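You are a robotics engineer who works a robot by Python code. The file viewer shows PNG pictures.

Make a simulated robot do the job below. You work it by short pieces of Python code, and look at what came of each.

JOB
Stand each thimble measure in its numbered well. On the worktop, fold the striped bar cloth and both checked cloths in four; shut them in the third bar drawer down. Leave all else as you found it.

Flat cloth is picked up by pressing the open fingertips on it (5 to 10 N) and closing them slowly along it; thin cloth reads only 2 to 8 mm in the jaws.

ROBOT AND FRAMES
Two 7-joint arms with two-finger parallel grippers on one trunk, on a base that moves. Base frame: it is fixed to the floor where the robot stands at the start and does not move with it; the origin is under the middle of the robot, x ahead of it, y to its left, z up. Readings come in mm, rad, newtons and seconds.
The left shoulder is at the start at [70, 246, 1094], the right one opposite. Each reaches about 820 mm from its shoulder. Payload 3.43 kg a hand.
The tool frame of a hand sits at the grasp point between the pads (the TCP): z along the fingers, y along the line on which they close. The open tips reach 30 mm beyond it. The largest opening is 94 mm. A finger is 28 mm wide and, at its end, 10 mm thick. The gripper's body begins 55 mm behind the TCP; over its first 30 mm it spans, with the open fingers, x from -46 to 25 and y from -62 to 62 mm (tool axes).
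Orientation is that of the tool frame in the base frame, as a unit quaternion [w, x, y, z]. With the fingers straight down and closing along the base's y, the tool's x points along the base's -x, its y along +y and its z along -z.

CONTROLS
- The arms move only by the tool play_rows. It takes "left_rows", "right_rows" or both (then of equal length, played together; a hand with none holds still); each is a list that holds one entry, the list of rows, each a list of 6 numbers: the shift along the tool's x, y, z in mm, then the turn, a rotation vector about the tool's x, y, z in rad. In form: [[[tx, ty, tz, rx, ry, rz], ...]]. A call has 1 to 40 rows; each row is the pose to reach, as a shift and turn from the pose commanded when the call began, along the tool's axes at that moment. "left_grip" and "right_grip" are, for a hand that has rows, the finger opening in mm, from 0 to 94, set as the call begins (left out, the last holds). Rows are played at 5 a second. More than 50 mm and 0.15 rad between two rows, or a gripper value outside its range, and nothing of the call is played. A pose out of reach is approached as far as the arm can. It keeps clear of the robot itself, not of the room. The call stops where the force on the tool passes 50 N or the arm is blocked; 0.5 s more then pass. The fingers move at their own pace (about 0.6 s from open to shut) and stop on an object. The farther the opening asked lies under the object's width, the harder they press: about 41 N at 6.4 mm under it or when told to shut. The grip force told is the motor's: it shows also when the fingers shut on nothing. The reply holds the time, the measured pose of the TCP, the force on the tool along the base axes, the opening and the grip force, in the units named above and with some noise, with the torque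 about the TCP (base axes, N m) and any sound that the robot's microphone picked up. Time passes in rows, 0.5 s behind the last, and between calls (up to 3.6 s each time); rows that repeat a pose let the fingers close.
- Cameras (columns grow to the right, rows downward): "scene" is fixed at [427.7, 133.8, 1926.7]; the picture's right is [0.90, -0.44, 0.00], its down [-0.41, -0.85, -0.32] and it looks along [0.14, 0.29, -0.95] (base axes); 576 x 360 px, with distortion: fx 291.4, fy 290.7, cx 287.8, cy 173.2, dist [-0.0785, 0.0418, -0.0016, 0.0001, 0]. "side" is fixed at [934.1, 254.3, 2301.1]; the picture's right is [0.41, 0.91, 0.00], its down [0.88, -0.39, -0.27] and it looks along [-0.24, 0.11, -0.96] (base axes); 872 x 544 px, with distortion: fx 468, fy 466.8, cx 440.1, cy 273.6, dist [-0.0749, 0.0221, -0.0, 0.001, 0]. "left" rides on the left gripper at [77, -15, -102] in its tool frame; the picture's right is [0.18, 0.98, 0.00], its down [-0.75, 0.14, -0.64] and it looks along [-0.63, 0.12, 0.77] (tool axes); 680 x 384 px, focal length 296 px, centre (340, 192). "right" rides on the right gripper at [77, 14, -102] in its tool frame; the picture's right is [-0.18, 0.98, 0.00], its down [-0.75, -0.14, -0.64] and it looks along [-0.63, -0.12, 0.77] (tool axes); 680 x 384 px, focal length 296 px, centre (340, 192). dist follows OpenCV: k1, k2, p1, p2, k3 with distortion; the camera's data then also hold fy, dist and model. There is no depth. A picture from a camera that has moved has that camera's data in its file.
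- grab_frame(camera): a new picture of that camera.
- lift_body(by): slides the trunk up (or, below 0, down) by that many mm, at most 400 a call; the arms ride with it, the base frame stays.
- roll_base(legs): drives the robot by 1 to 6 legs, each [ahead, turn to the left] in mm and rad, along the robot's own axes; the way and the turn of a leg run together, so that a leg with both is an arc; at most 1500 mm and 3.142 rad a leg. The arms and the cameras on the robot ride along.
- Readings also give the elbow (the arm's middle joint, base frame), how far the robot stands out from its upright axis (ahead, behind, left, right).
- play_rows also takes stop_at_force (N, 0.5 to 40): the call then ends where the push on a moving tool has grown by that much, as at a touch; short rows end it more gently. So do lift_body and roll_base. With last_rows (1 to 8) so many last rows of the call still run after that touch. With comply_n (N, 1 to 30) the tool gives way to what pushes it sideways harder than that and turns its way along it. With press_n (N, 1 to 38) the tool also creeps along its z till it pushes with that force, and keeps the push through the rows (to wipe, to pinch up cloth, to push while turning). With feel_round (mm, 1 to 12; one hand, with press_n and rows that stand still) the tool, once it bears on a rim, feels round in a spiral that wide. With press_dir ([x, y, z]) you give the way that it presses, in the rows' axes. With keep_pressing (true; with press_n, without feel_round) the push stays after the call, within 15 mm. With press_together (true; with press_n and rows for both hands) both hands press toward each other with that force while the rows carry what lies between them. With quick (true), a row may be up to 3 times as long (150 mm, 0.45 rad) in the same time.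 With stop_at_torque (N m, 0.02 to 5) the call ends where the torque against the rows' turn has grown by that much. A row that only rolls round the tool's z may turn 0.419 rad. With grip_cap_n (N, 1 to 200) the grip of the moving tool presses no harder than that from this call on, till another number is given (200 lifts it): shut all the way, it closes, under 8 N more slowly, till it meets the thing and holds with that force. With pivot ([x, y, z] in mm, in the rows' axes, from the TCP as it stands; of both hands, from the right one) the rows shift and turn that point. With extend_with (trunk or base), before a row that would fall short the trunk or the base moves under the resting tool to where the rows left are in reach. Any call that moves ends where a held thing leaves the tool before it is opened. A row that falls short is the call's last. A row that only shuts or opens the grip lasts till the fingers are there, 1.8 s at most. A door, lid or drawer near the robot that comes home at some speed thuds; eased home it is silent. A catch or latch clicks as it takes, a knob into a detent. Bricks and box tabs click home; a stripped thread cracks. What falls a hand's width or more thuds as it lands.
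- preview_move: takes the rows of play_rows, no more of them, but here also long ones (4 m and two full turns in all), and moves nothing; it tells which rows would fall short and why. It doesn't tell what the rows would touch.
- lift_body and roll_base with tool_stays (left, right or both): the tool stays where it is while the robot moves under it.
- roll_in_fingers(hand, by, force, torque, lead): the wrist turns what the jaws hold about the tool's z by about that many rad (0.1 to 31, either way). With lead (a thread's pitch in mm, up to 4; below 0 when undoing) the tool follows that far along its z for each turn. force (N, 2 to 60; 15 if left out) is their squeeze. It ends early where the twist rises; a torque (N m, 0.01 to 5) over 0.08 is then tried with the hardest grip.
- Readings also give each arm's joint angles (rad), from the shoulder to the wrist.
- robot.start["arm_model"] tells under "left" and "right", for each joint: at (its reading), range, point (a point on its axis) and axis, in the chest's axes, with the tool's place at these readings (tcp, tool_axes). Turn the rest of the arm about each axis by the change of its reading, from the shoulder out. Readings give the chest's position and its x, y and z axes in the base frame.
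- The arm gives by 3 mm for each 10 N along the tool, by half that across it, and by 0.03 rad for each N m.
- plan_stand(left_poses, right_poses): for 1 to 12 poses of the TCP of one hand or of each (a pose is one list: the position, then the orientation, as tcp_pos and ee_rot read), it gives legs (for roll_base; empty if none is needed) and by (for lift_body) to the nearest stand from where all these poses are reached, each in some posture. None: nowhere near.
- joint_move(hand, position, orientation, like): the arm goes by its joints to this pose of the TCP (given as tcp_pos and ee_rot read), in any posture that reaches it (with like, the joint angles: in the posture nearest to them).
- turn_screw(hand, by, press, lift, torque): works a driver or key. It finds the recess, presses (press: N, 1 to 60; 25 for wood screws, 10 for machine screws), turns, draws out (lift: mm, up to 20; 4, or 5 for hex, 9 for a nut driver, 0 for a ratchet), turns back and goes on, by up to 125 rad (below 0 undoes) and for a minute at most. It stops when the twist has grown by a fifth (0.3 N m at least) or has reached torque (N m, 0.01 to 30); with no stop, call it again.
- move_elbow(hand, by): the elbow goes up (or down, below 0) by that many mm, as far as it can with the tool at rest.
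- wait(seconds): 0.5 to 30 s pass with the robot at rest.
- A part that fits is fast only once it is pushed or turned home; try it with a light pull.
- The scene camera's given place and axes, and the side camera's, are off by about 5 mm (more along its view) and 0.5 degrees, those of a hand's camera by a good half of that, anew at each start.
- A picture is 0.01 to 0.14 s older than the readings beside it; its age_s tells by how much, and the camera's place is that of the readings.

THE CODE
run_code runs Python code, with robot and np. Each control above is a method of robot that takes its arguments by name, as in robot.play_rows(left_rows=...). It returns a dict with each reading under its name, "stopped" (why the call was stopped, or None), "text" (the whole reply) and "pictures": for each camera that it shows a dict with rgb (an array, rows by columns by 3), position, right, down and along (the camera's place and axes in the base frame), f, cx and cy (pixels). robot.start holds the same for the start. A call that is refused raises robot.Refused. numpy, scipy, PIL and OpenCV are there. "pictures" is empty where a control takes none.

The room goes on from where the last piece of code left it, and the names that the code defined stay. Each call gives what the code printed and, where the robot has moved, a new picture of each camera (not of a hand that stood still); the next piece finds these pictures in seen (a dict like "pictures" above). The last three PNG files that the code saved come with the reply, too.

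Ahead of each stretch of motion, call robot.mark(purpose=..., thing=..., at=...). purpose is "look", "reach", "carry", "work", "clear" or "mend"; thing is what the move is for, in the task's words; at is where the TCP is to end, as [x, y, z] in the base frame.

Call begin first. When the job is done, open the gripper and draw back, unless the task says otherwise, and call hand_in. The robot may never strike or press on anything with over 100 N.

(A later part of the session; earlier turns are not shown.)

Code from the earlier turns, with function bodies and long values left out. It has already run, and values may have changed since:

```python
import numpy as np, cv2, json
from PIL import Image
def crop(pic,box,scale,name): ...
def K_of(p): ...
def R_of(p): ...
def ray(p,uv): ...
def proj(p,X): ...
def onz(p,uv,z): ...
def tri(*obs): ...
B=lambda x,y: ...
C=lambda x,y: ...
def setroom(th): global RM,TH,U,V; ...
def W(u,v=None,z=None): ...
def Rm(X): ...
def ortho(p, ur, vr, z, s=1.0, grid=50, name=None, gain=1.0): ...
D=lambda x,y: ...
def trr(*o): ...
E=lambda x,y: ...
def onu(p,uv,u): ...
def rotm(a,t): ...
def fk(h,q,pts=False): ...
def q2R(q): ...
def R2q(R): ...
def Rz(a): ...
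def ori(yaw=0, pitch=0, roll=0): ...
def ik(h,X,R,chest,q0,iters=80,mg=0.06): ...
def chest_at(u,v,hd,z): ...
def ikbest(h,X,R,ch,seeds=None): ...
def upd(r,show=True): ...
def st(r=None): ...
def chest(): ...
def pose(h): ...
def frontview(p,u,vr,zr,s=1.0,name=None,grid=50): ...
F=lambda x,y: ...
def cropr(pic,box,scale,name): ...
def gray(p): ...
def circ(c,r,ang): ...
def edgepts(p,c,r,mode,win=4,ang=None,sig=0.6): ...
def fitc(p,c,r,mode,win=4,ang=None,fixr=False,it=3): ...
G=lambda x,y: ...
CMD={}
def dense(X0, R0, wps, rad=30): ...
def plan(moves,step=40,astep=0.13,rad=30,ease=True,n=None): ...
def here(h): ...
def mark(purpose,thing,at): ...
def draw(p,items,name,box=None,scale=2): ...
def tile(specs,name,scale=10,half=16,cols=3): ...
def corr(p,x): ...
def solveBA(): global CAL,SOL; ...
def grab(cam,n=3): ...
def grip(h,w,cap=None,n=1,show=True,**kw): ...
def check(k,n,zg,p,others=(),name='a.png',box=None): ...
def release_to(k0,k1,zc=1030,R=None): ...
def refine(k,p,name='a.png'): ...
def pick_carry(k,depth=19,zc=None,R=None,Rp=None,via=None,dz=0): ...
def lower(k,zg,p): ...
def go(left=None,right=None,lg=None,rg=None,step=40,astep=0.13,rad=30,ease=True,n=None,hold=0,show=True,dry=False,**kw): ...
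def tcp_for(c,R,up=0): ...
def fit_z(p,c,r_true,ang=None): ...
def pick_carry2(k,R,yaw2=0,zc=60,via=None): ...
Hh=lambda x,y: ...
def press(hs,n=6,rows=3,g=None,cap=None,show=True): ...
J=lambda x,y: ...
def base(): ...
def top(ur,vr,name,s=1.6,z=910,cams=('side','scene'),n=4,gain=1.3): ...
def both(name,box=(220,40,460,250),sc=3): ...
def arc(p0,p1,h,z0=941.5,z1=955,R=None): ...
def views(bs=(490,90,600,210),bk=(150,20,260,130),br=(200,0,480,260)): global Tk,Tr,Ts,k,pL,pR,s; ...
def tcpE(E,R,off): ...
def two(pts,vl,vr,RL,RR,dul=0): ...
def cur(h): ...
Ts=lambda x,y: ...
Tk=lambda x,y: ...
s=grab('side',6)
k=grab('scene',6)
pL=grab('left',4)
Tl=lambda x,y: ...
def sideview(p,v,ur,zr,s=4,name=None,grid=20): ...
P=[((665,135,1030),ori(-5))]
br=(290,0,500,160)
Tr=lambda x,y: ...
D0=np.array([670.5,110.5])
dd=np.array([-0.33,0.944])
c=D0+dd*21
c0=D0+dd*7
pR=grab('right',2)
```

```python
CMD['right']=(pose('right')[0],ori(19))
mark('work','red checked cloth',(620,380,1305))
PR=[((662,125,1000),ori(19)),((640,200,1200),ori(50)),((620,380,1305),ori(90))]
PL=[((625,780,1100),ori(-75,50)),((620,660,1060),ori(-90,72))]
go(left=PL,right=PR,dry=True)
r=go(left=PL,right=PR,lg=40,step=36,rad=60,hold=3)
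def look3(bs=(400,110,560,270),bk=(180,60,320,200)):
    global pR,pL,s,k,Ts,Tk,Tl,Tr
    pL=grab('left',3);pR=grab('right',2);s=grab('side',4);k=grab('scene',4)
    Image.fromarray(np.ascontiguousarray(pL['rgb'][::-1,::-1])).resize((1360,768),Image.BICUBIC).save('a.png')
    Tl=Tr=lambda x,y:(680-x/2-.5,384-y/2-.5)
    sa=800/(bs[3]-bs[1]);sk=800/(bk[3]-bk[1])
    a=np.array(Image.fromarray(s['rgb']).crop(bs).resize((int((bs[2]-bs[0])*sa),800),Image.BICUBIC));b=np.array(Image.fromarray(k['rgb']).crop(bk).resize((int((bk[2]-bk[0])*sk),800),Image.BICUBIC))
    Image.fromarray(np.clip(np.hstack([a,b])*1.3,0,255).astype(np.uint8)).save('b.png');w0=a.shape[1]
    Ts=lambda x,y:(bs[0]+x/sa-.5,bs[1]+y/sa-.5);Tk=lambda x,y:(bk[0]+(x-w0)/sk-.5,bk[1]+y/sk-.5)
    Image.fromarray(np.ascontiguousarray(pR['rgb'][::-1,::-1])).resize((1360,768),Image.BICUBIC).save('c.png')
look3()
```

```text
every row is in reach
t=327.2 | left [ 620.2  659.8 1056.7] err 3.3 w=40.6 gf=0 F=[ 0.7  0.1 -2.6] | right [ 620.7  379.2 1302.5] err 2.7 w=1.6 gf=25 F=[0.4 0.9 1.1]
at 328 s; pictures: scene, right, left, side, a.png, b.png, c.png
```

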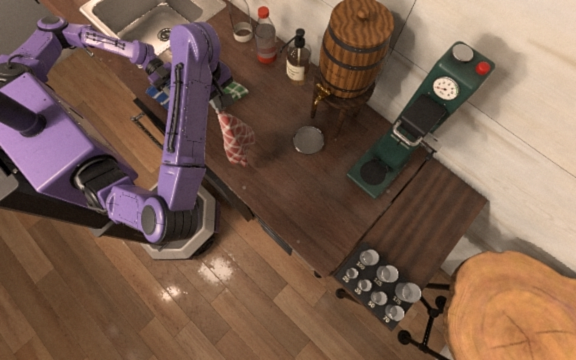

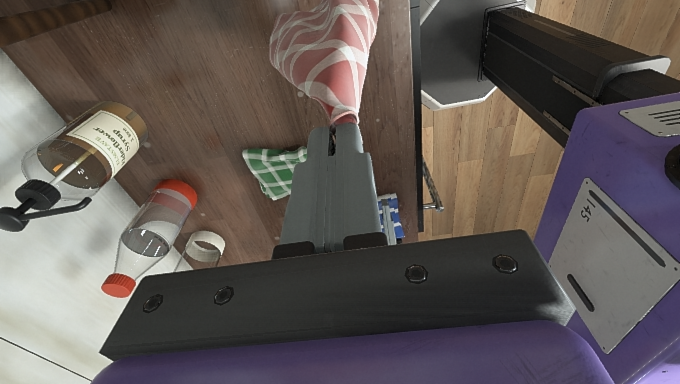

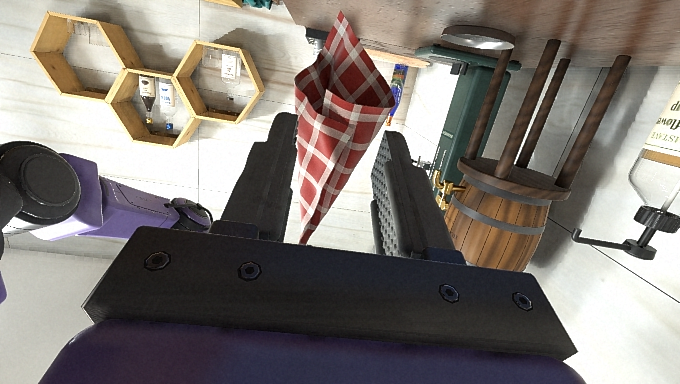

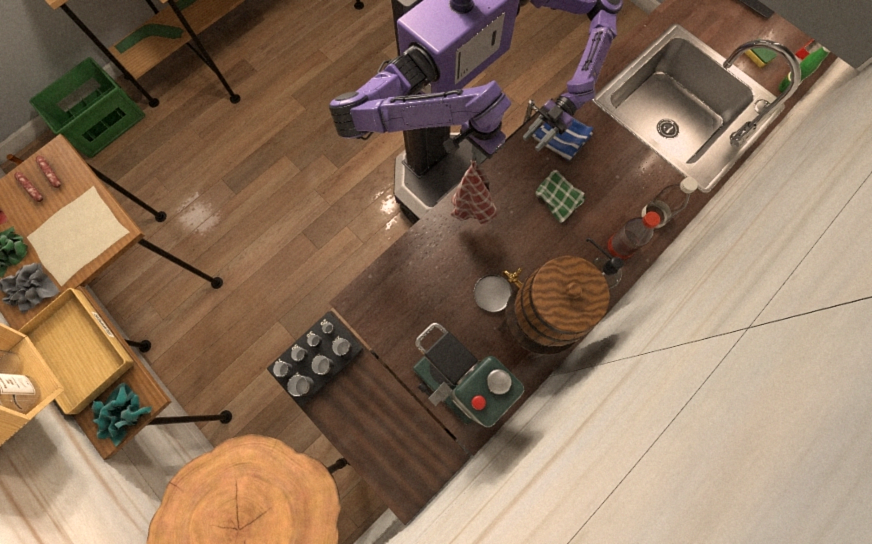

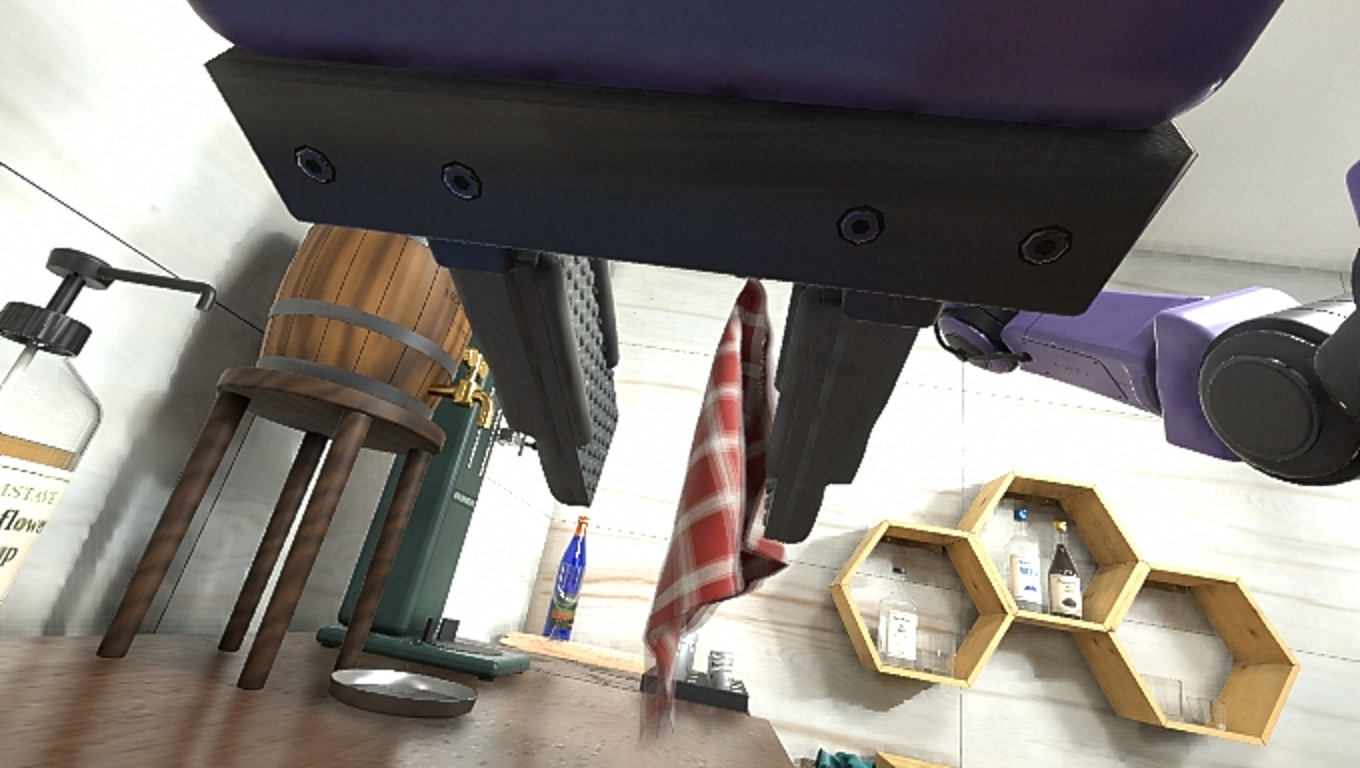

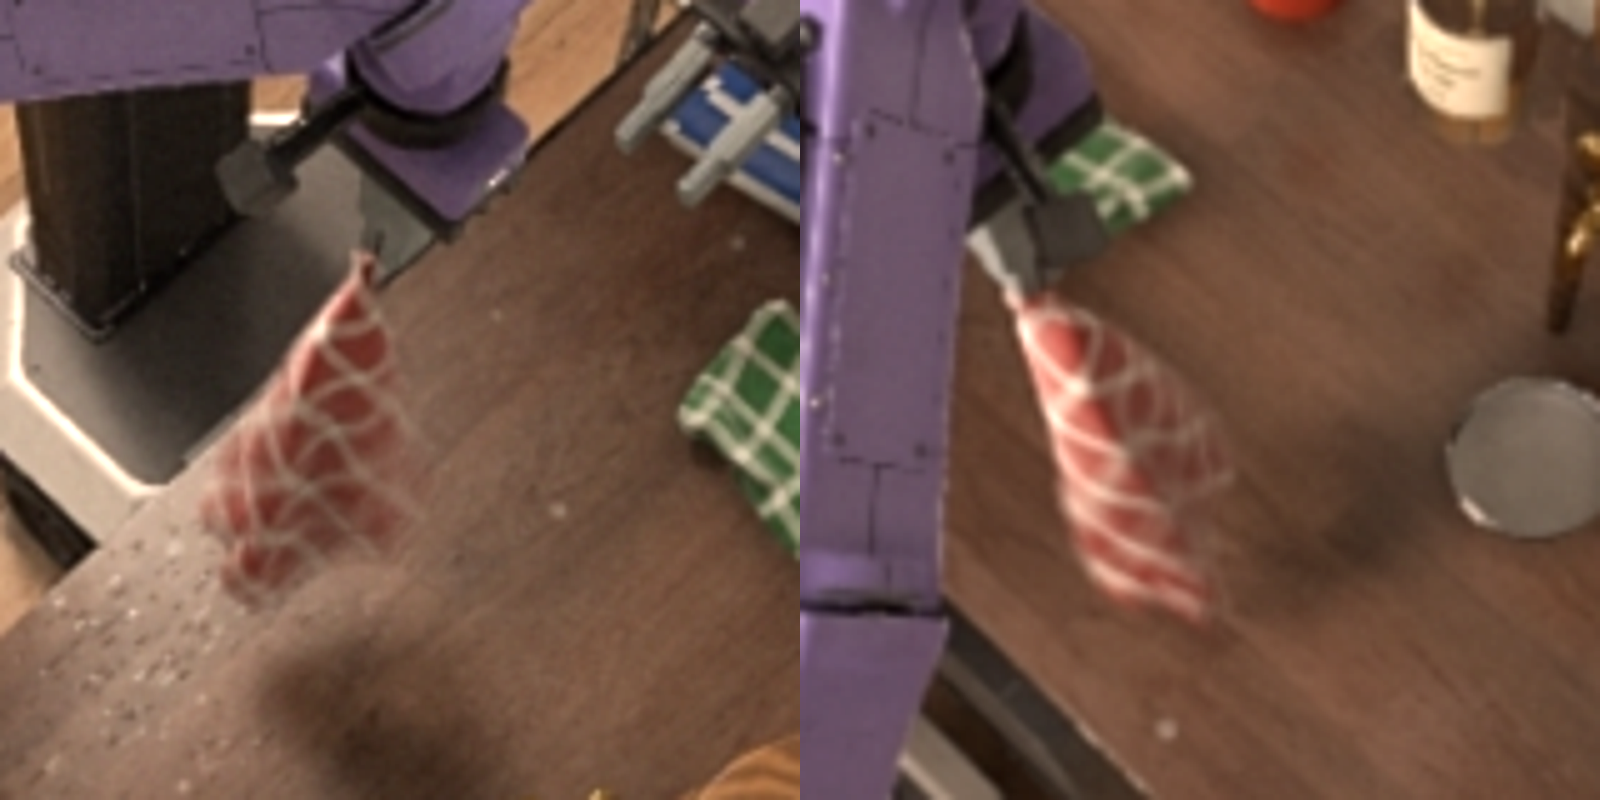

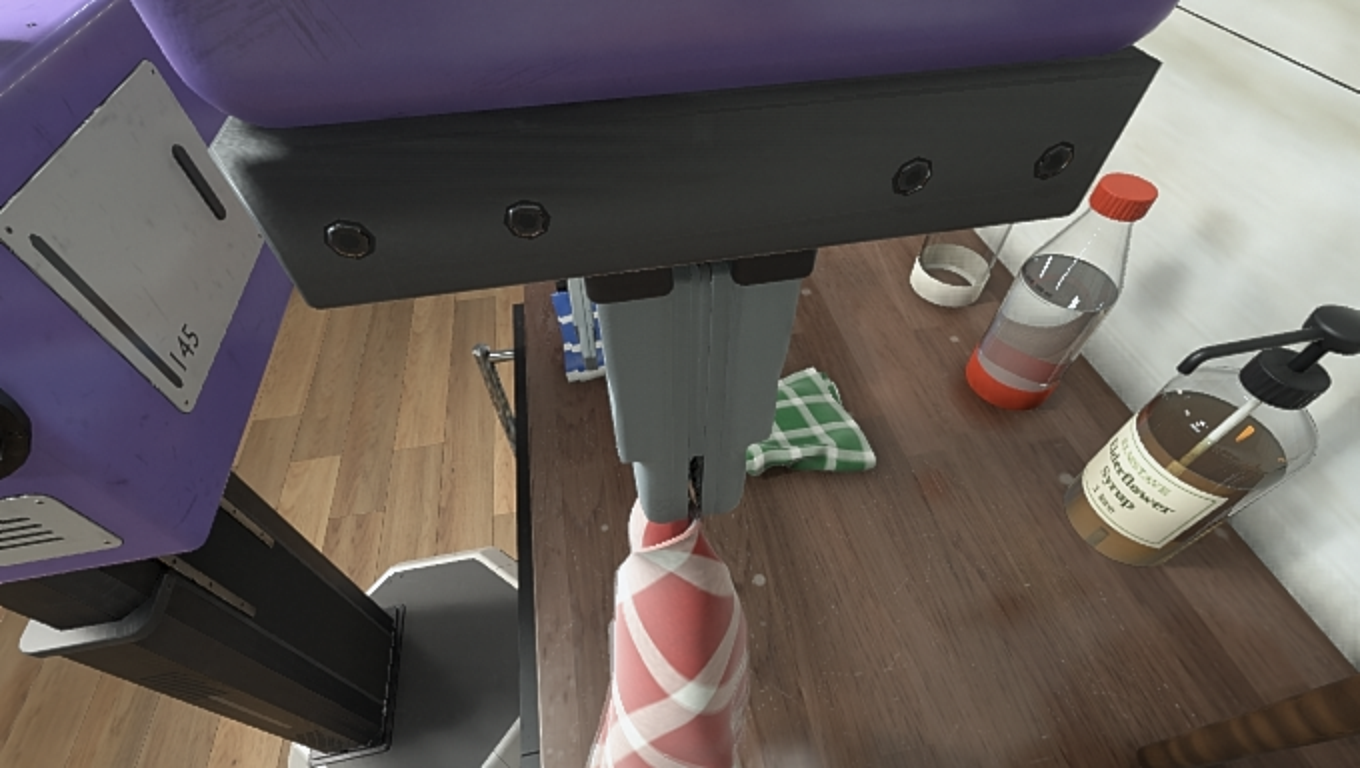

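```python
for i in range(3):
    a=grab('left',1);b=grab('left',1);print(np.abs(a['rgb'].astype(float)-b['rgb'])[0:230,290:400].mean())
look3()
bl=(255,0,435,250)
cropr(pL,bl,5,'c.png');Tl=lambda x,y:(bl[2]-x/5-.5,bl[3]-y/5-.5)
```

```text
7.584202898550725
12.685876152832675
3.176627140974967
at 332 s; pictures: a.png, b.png, c.png
```

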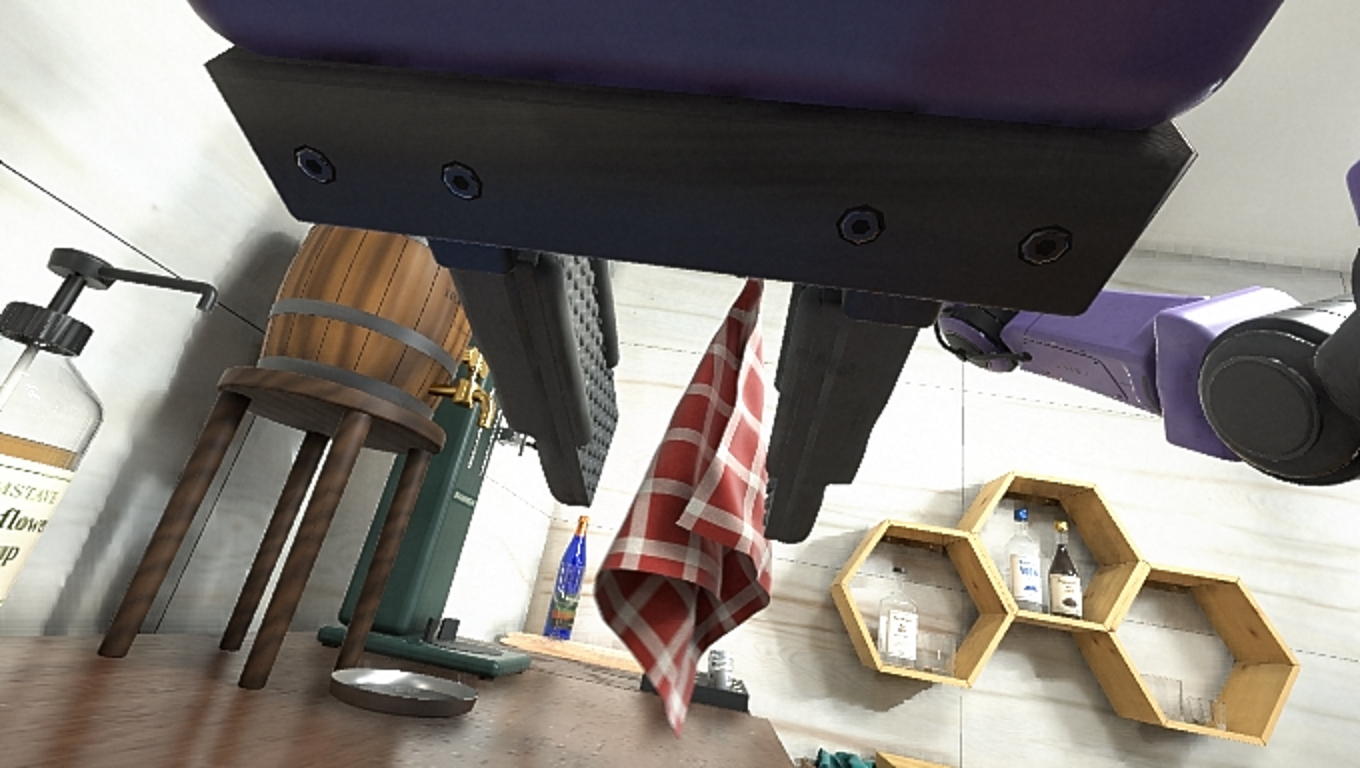

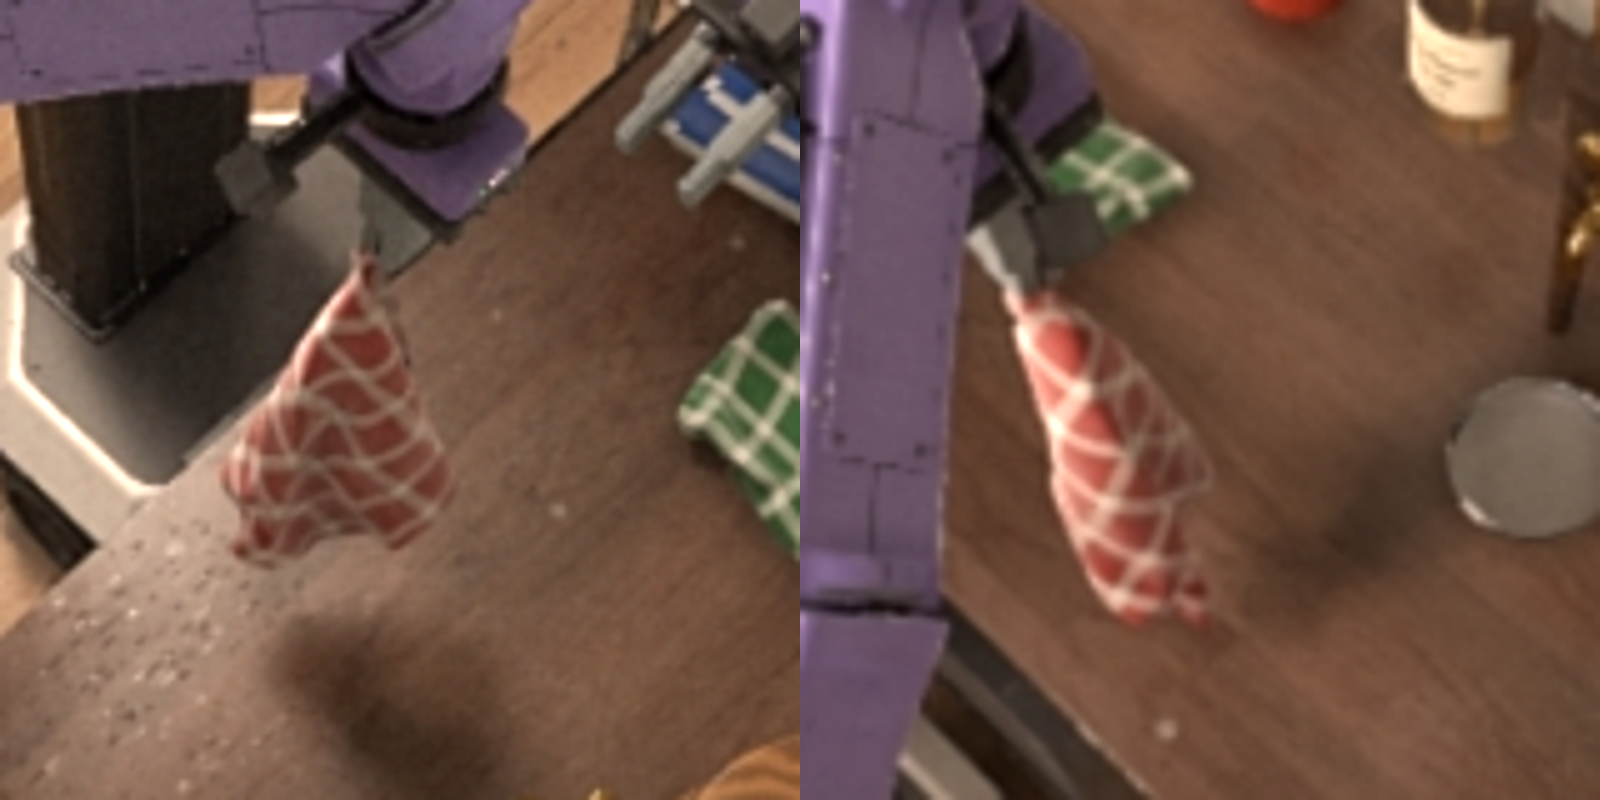

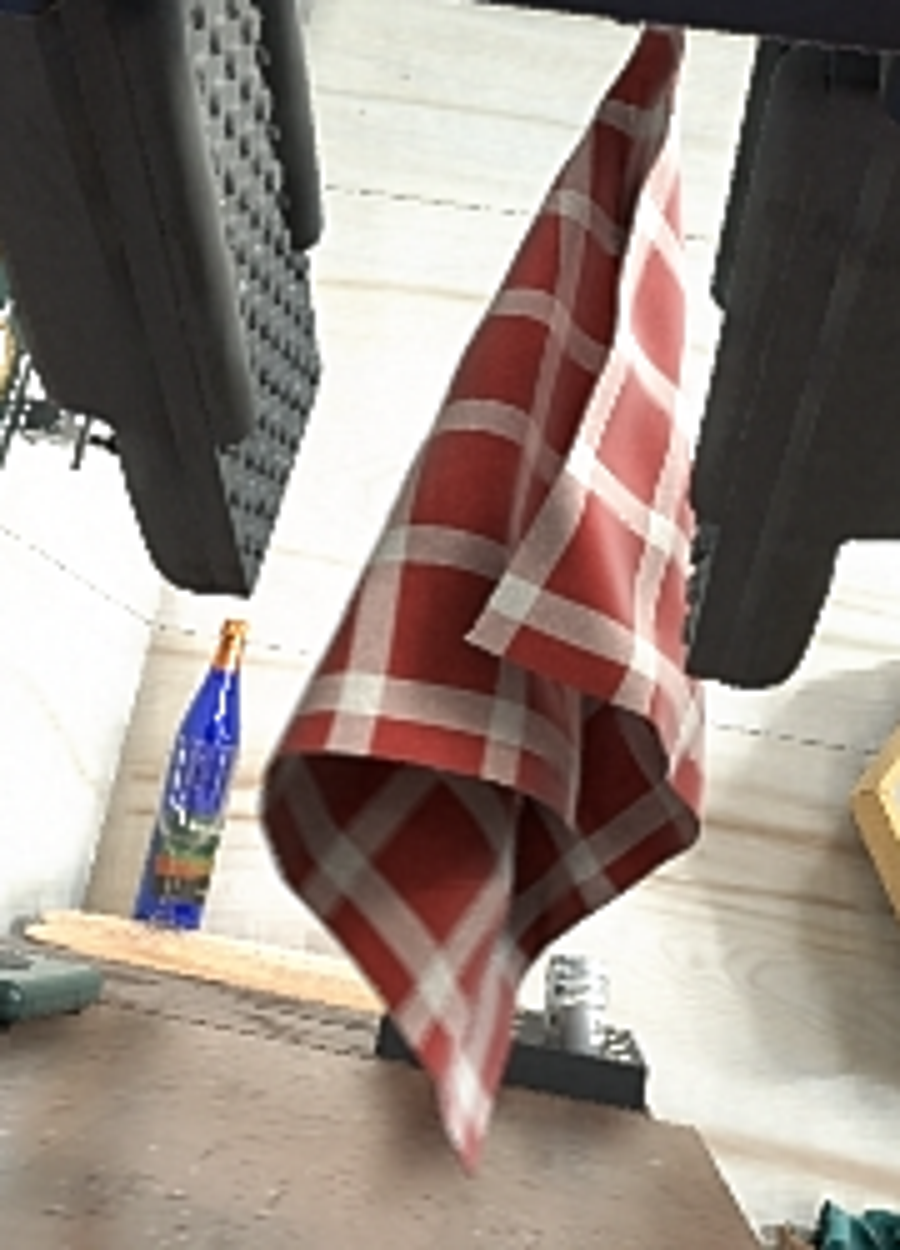

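```python
r=robot.wait(seconds=5);upd(r,False)
fr=[grab('left',1) for i in range(4)]
print([round(np.abs(a['rgb'].astype(float)-b['rgb'])[0:230,290:400].mean(),1) for a,b in zip(fr[:-1],fr[1:])])
look3((440,150,510,235),(205,95,270,175))
cropr(pL,bl,5,'a.png');Tl=lambda x,y:(bl[2]-x/5-.5,bl[3]-y/5-.5)
```

```text
[np.float64(6.2), np.float64(9.0), np.float64(2.1)]
at 340 s; pictures: scene, side, b.png, c.png, a.png
```

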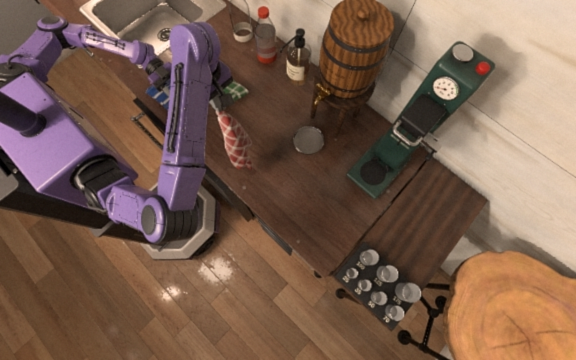

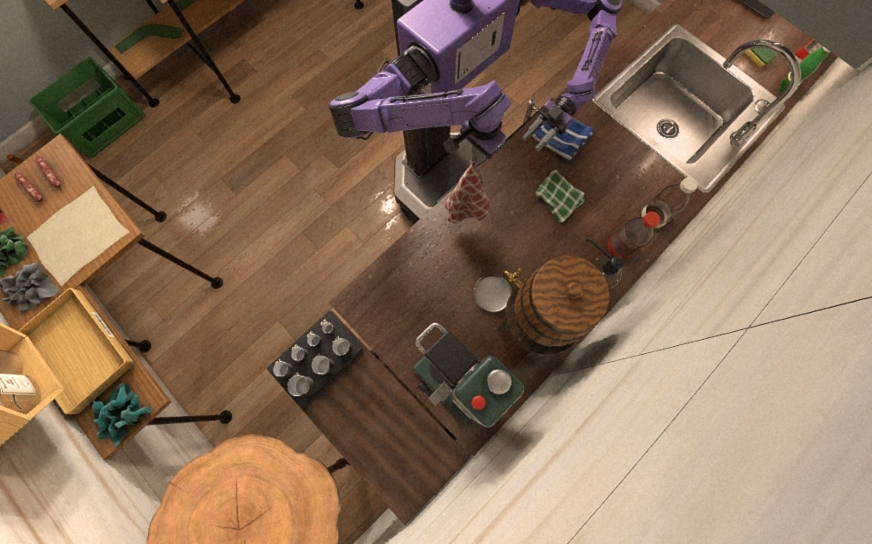

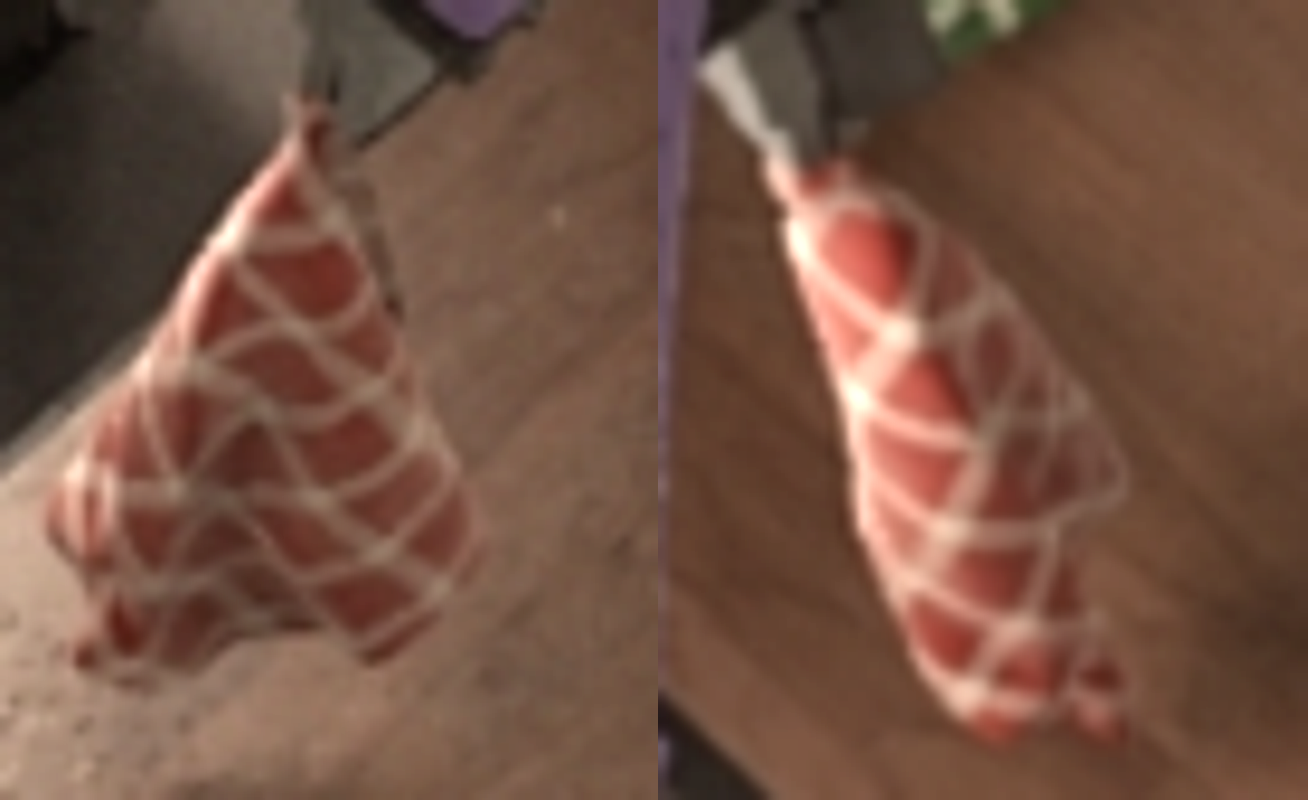

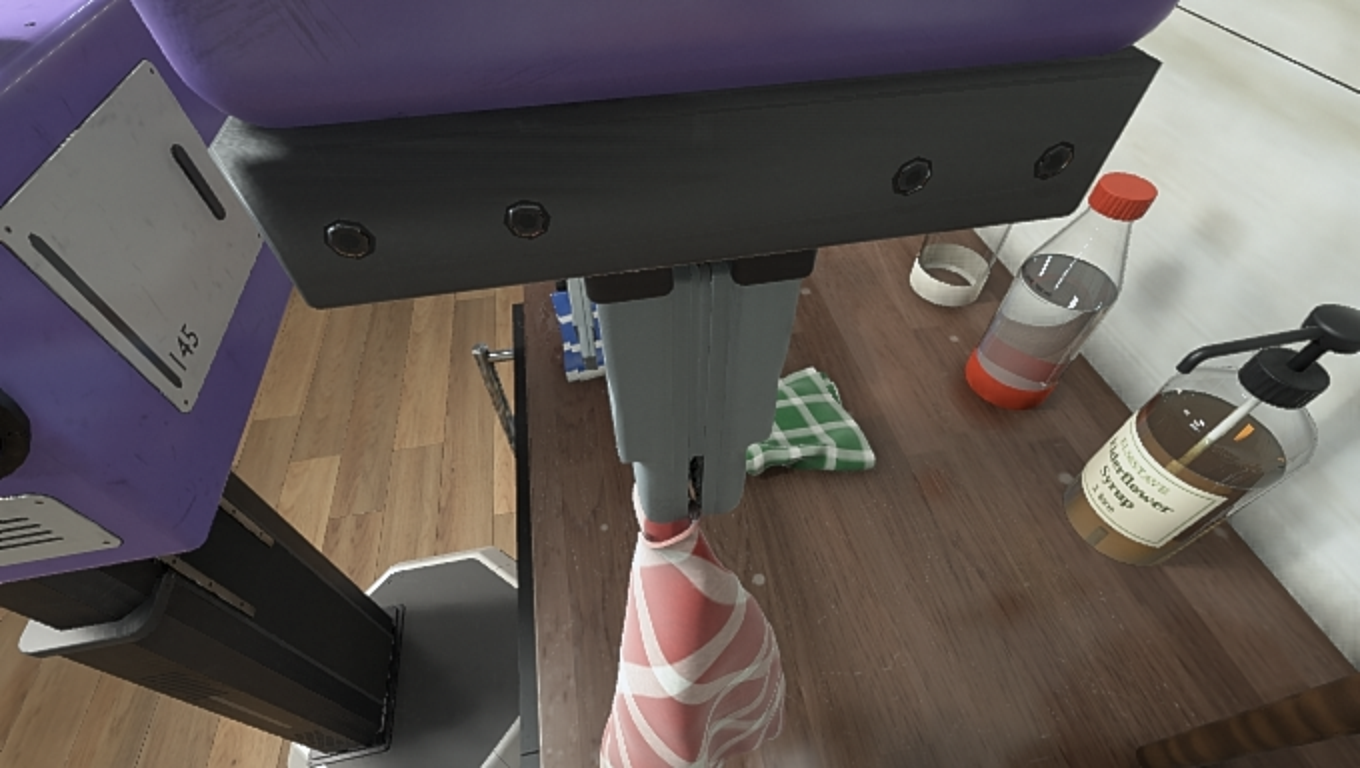

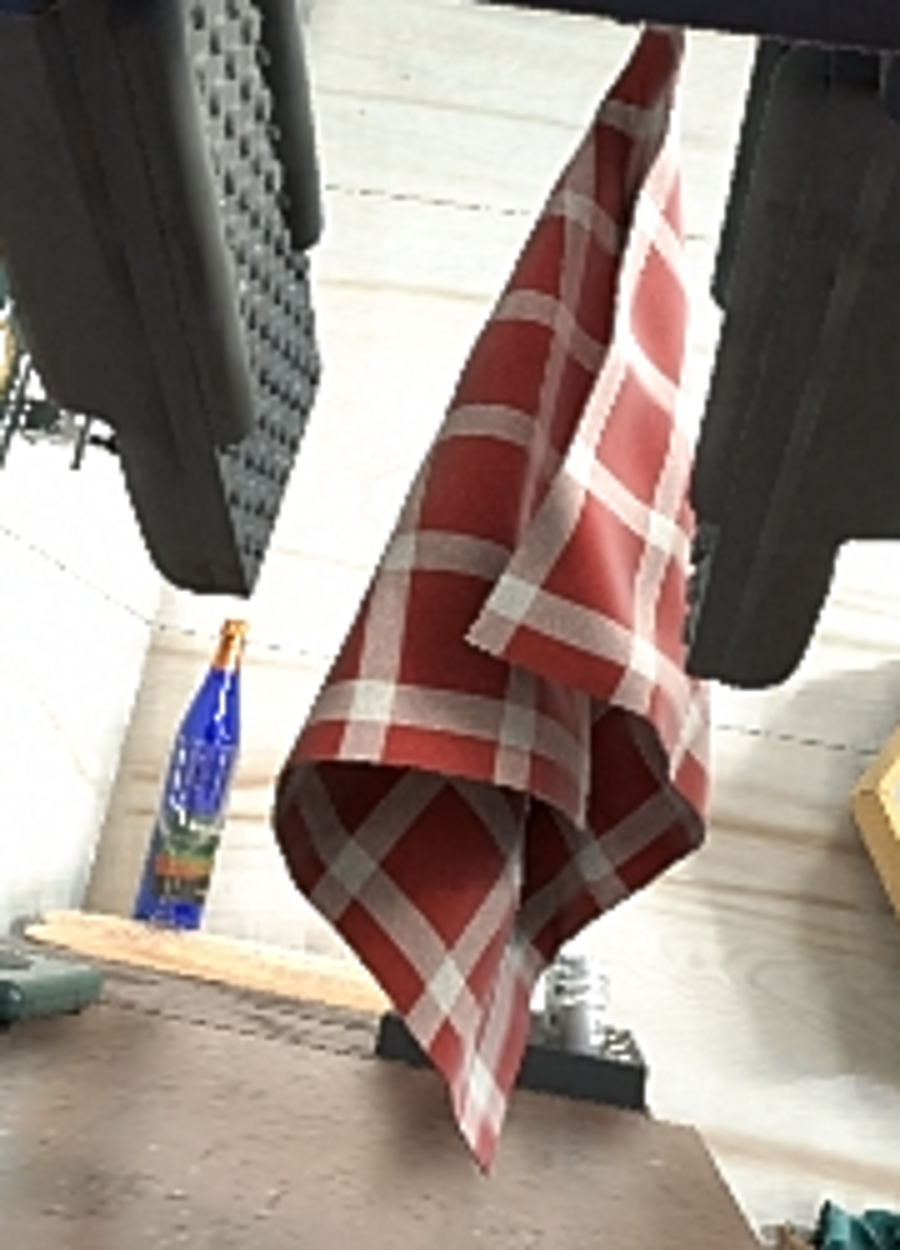

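```python
tip=W(620.7,379.2,1272)
def onsph(p,uv,c,Rr):
    o=np.array(p['position']);v=ray(p,uv);b=(c-o)@v;d2=Rr**2-(np.linalg.norm(c-o)**2-b*b)
    if d2<0:return None,Rm(o+v*b)
    return Rm(o+v*(b-np.sqrt(d2))),Rm(o+v*(b+np.sqrt(d2)))
for nm,pt,L in (('corner',(468,640),243),('x0',(513,597),228),('x1',(583,462),188),('y1',(645,668),232),('y2',(695,720),243),('bottom',(487,1172),345)):
    o=np.array(pL['position']);v=ray(pL,Tl(*pt))
    print(nm,[ (Rm(o+v*t).round(0).tolist(),round(np.linalg.norm(o+v*t-tip))) for t in (360,400,440,480)])
print(Rm(pL['position']))
print('corner?',trr((pL,Tl(468,640)),(s,Ts(398,308))))
print('bottom',trr((pL,Tl(487,1172)),(s,Ts(372,662))), trr((pL,Tl(487,1172)),(k,Tk(1105,730))))
```

```text
corner [([638.0, 423.0, 1065.0], 212), ([642.0, 384.0, 1071.0], 202), ([645.0, 344.0, 1076.0], 200), ([649.0, 305.0, 1082.0], 206)]
x0 [([629.0, 424.0, 1077.0], 201), ([632.0, 385.0, 1084.0], 189), ([635.0, 346.0, 1090.0], 185), ([637.0, 306.0, 1097.0], 190)]
x1 [([618.0, 431.0, 1110.0], 170), ([619.0, 393.0, 1121.0], 152), ([620.0, 354.0, 1131.0], 143), ([622.0, 316.0, 1142.0], 145)]
y1 [([596.0, 422.0, 1066.0], 212), ([595.0, 383.0, 1072.0], 202), ([594.0, 343.0, 1077.0], 200), ([593.0, 303.0, 1083.0], 205)]
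y2 [([584.0, 422.0, 1056.0], 223), ([581.0, 382.0, 1061.0], 215), ([578.0, 342.0, 1066.0], 214), ([576.0, 303.0, 1070.0], 220)]
bottom [([615.0, 423.0, 958.0], 317), ([616.0, 384.0, 952.0], 320), ([617.0, 344.0, 946.0], 328), ([618.0, 305.0, 940.0], 341)]
[ 606.1  778.4 1015.1]
corner? (array([ 626.5,  423.1, 1068.3]), [12.1, 12.1])
bottom (array([639.1, 376.6, 946.2]), [23.5, 23.5]) (array([616.2, 317.6, 941.5]), [1.3, 1.3])
at 340 s; pictures: none, as the robot has not moved
```

```python
from scipy.optimize import least_squares
def fitflap(p,pts,tip,tipxy,t0):
    o=np.array(p['position']);V=np.array([ray(p,uv) for uv,_ in pts]);C=np.array([c for _,c in pts],float)
    def res(t):
        X=o+V*t[:,None];e=[]
        for i in range(len(t)):
            for j in range(i):
                d=np.linalg.norm(C[i]-C[j])
                if d<62:e.append((np.linalg.norm(X[i]-X[j])-d*0.99)*(1 if d<45 else .5))
            e.append(0.25*(np.linalg.norm(X[i]-tip)-0.985*np.linalg.norm(C[i]-tipxy)))
        return e
    out=[]
    rs=np.random.RandomState(0)
    for n in range(30):
        q=least_squares(res,t0+rs.randn(len(V))*25);out.append((q.cost,q.x))
    out.sort(key=lambda a:a[0]);last=-1
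    for c,t in out:
        if c-last>0.05 and c<out[0][0]+15:print(round(c,2),[Rm(o+v*x).round(0).tolist() for v,x in zip(V,t)]);last=c
pts=[(Tl(468,640),(0,0)),(Tl(513,597),(15,5)),(Tl(583,462),(55,5)),(Tl(625,350),(95,5)),(Tl(648,215),(135,5)),(Tl(645,668),(15,45)),(Tl(663,528),(55,45)),(Tl(693,720),(15,85))]
fitflap(pL,pts,tip,np.array([247,10]),320)
print(proj(s,np.array([W(632,480,1056),W(635,450,1061)])),Ts(398,308))
```

```text
101.48 [[634.0, 471.0, 1058.0], [627.0, 463.0, 1070.0], [617.0, 451.0, 1105.0], [612.0, 430.0, 1140.0], [611.0, 457.0, 1166.0], [597.0, 438.0, 1064.0], [596.0, 421.0, 1100.0], [583.0, 401.0, 1059.0]]
104.43 [[634.0, 469.0, 1059.0], [627.0, 462.0, 1070.0], [617.0, 451.0, 1105.0], [612.0, 430.0, 1140.0], [611.0, 457.0, 1166.0], [597.0, 435.0, 1064.0], [596.0, 422.0, 1100.0], [587.0, 468.0, 1051.0]]
[[499.13 176.  ]
 [493.01 182.34]] (481.7875, 182.225)
at 340 s; pictures: none, as the robot has not moved
```

```python
mark('reach','red checked cloth',(640,580,1025))
PR=[((620,380,1290),ori(112)),((620,380,1262),ori(125))]
PL=[((640,585,1025),ori(-100,72))]
r=go(left=PL,right=PR,lg=40,step=9,astep=0.05,hold=4)
r=robot.wait(seconds=1.5);upd(r,False)
fr=[grab('left',1) for i in range(4)]
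print([round(np.abs(a['rgb'].astype(float)-b['rgb'])[0:230,290:400].mean(),1) for a,b in zip(fr[:-1],fr[1:])])
look3((440,150,520,235),(205,95,270,175))
bl=(240,0,460,250)
cropr(pL,bl,5,'a.png');Tl=lambda x,y:(bl[2]-x/5-.5,bl[3]-y/5-.5)
```

```text
t=343.8 | left [ 640.   585.2 1020.9] err 4.1 w=40.6 gf=0 F=[ 0.4  0.3 -1.8] | right [ 621.1  379.6 1259.2] err 3.0 w=1.6 gf=24 F=[ 0.4  0.6 -0.2] 
[np.float64(4.0), np.float64(4.1), np.float64(3.3)]
at 346 s; pictures: scene, right, left, side, b.png, c.png, a.png
```

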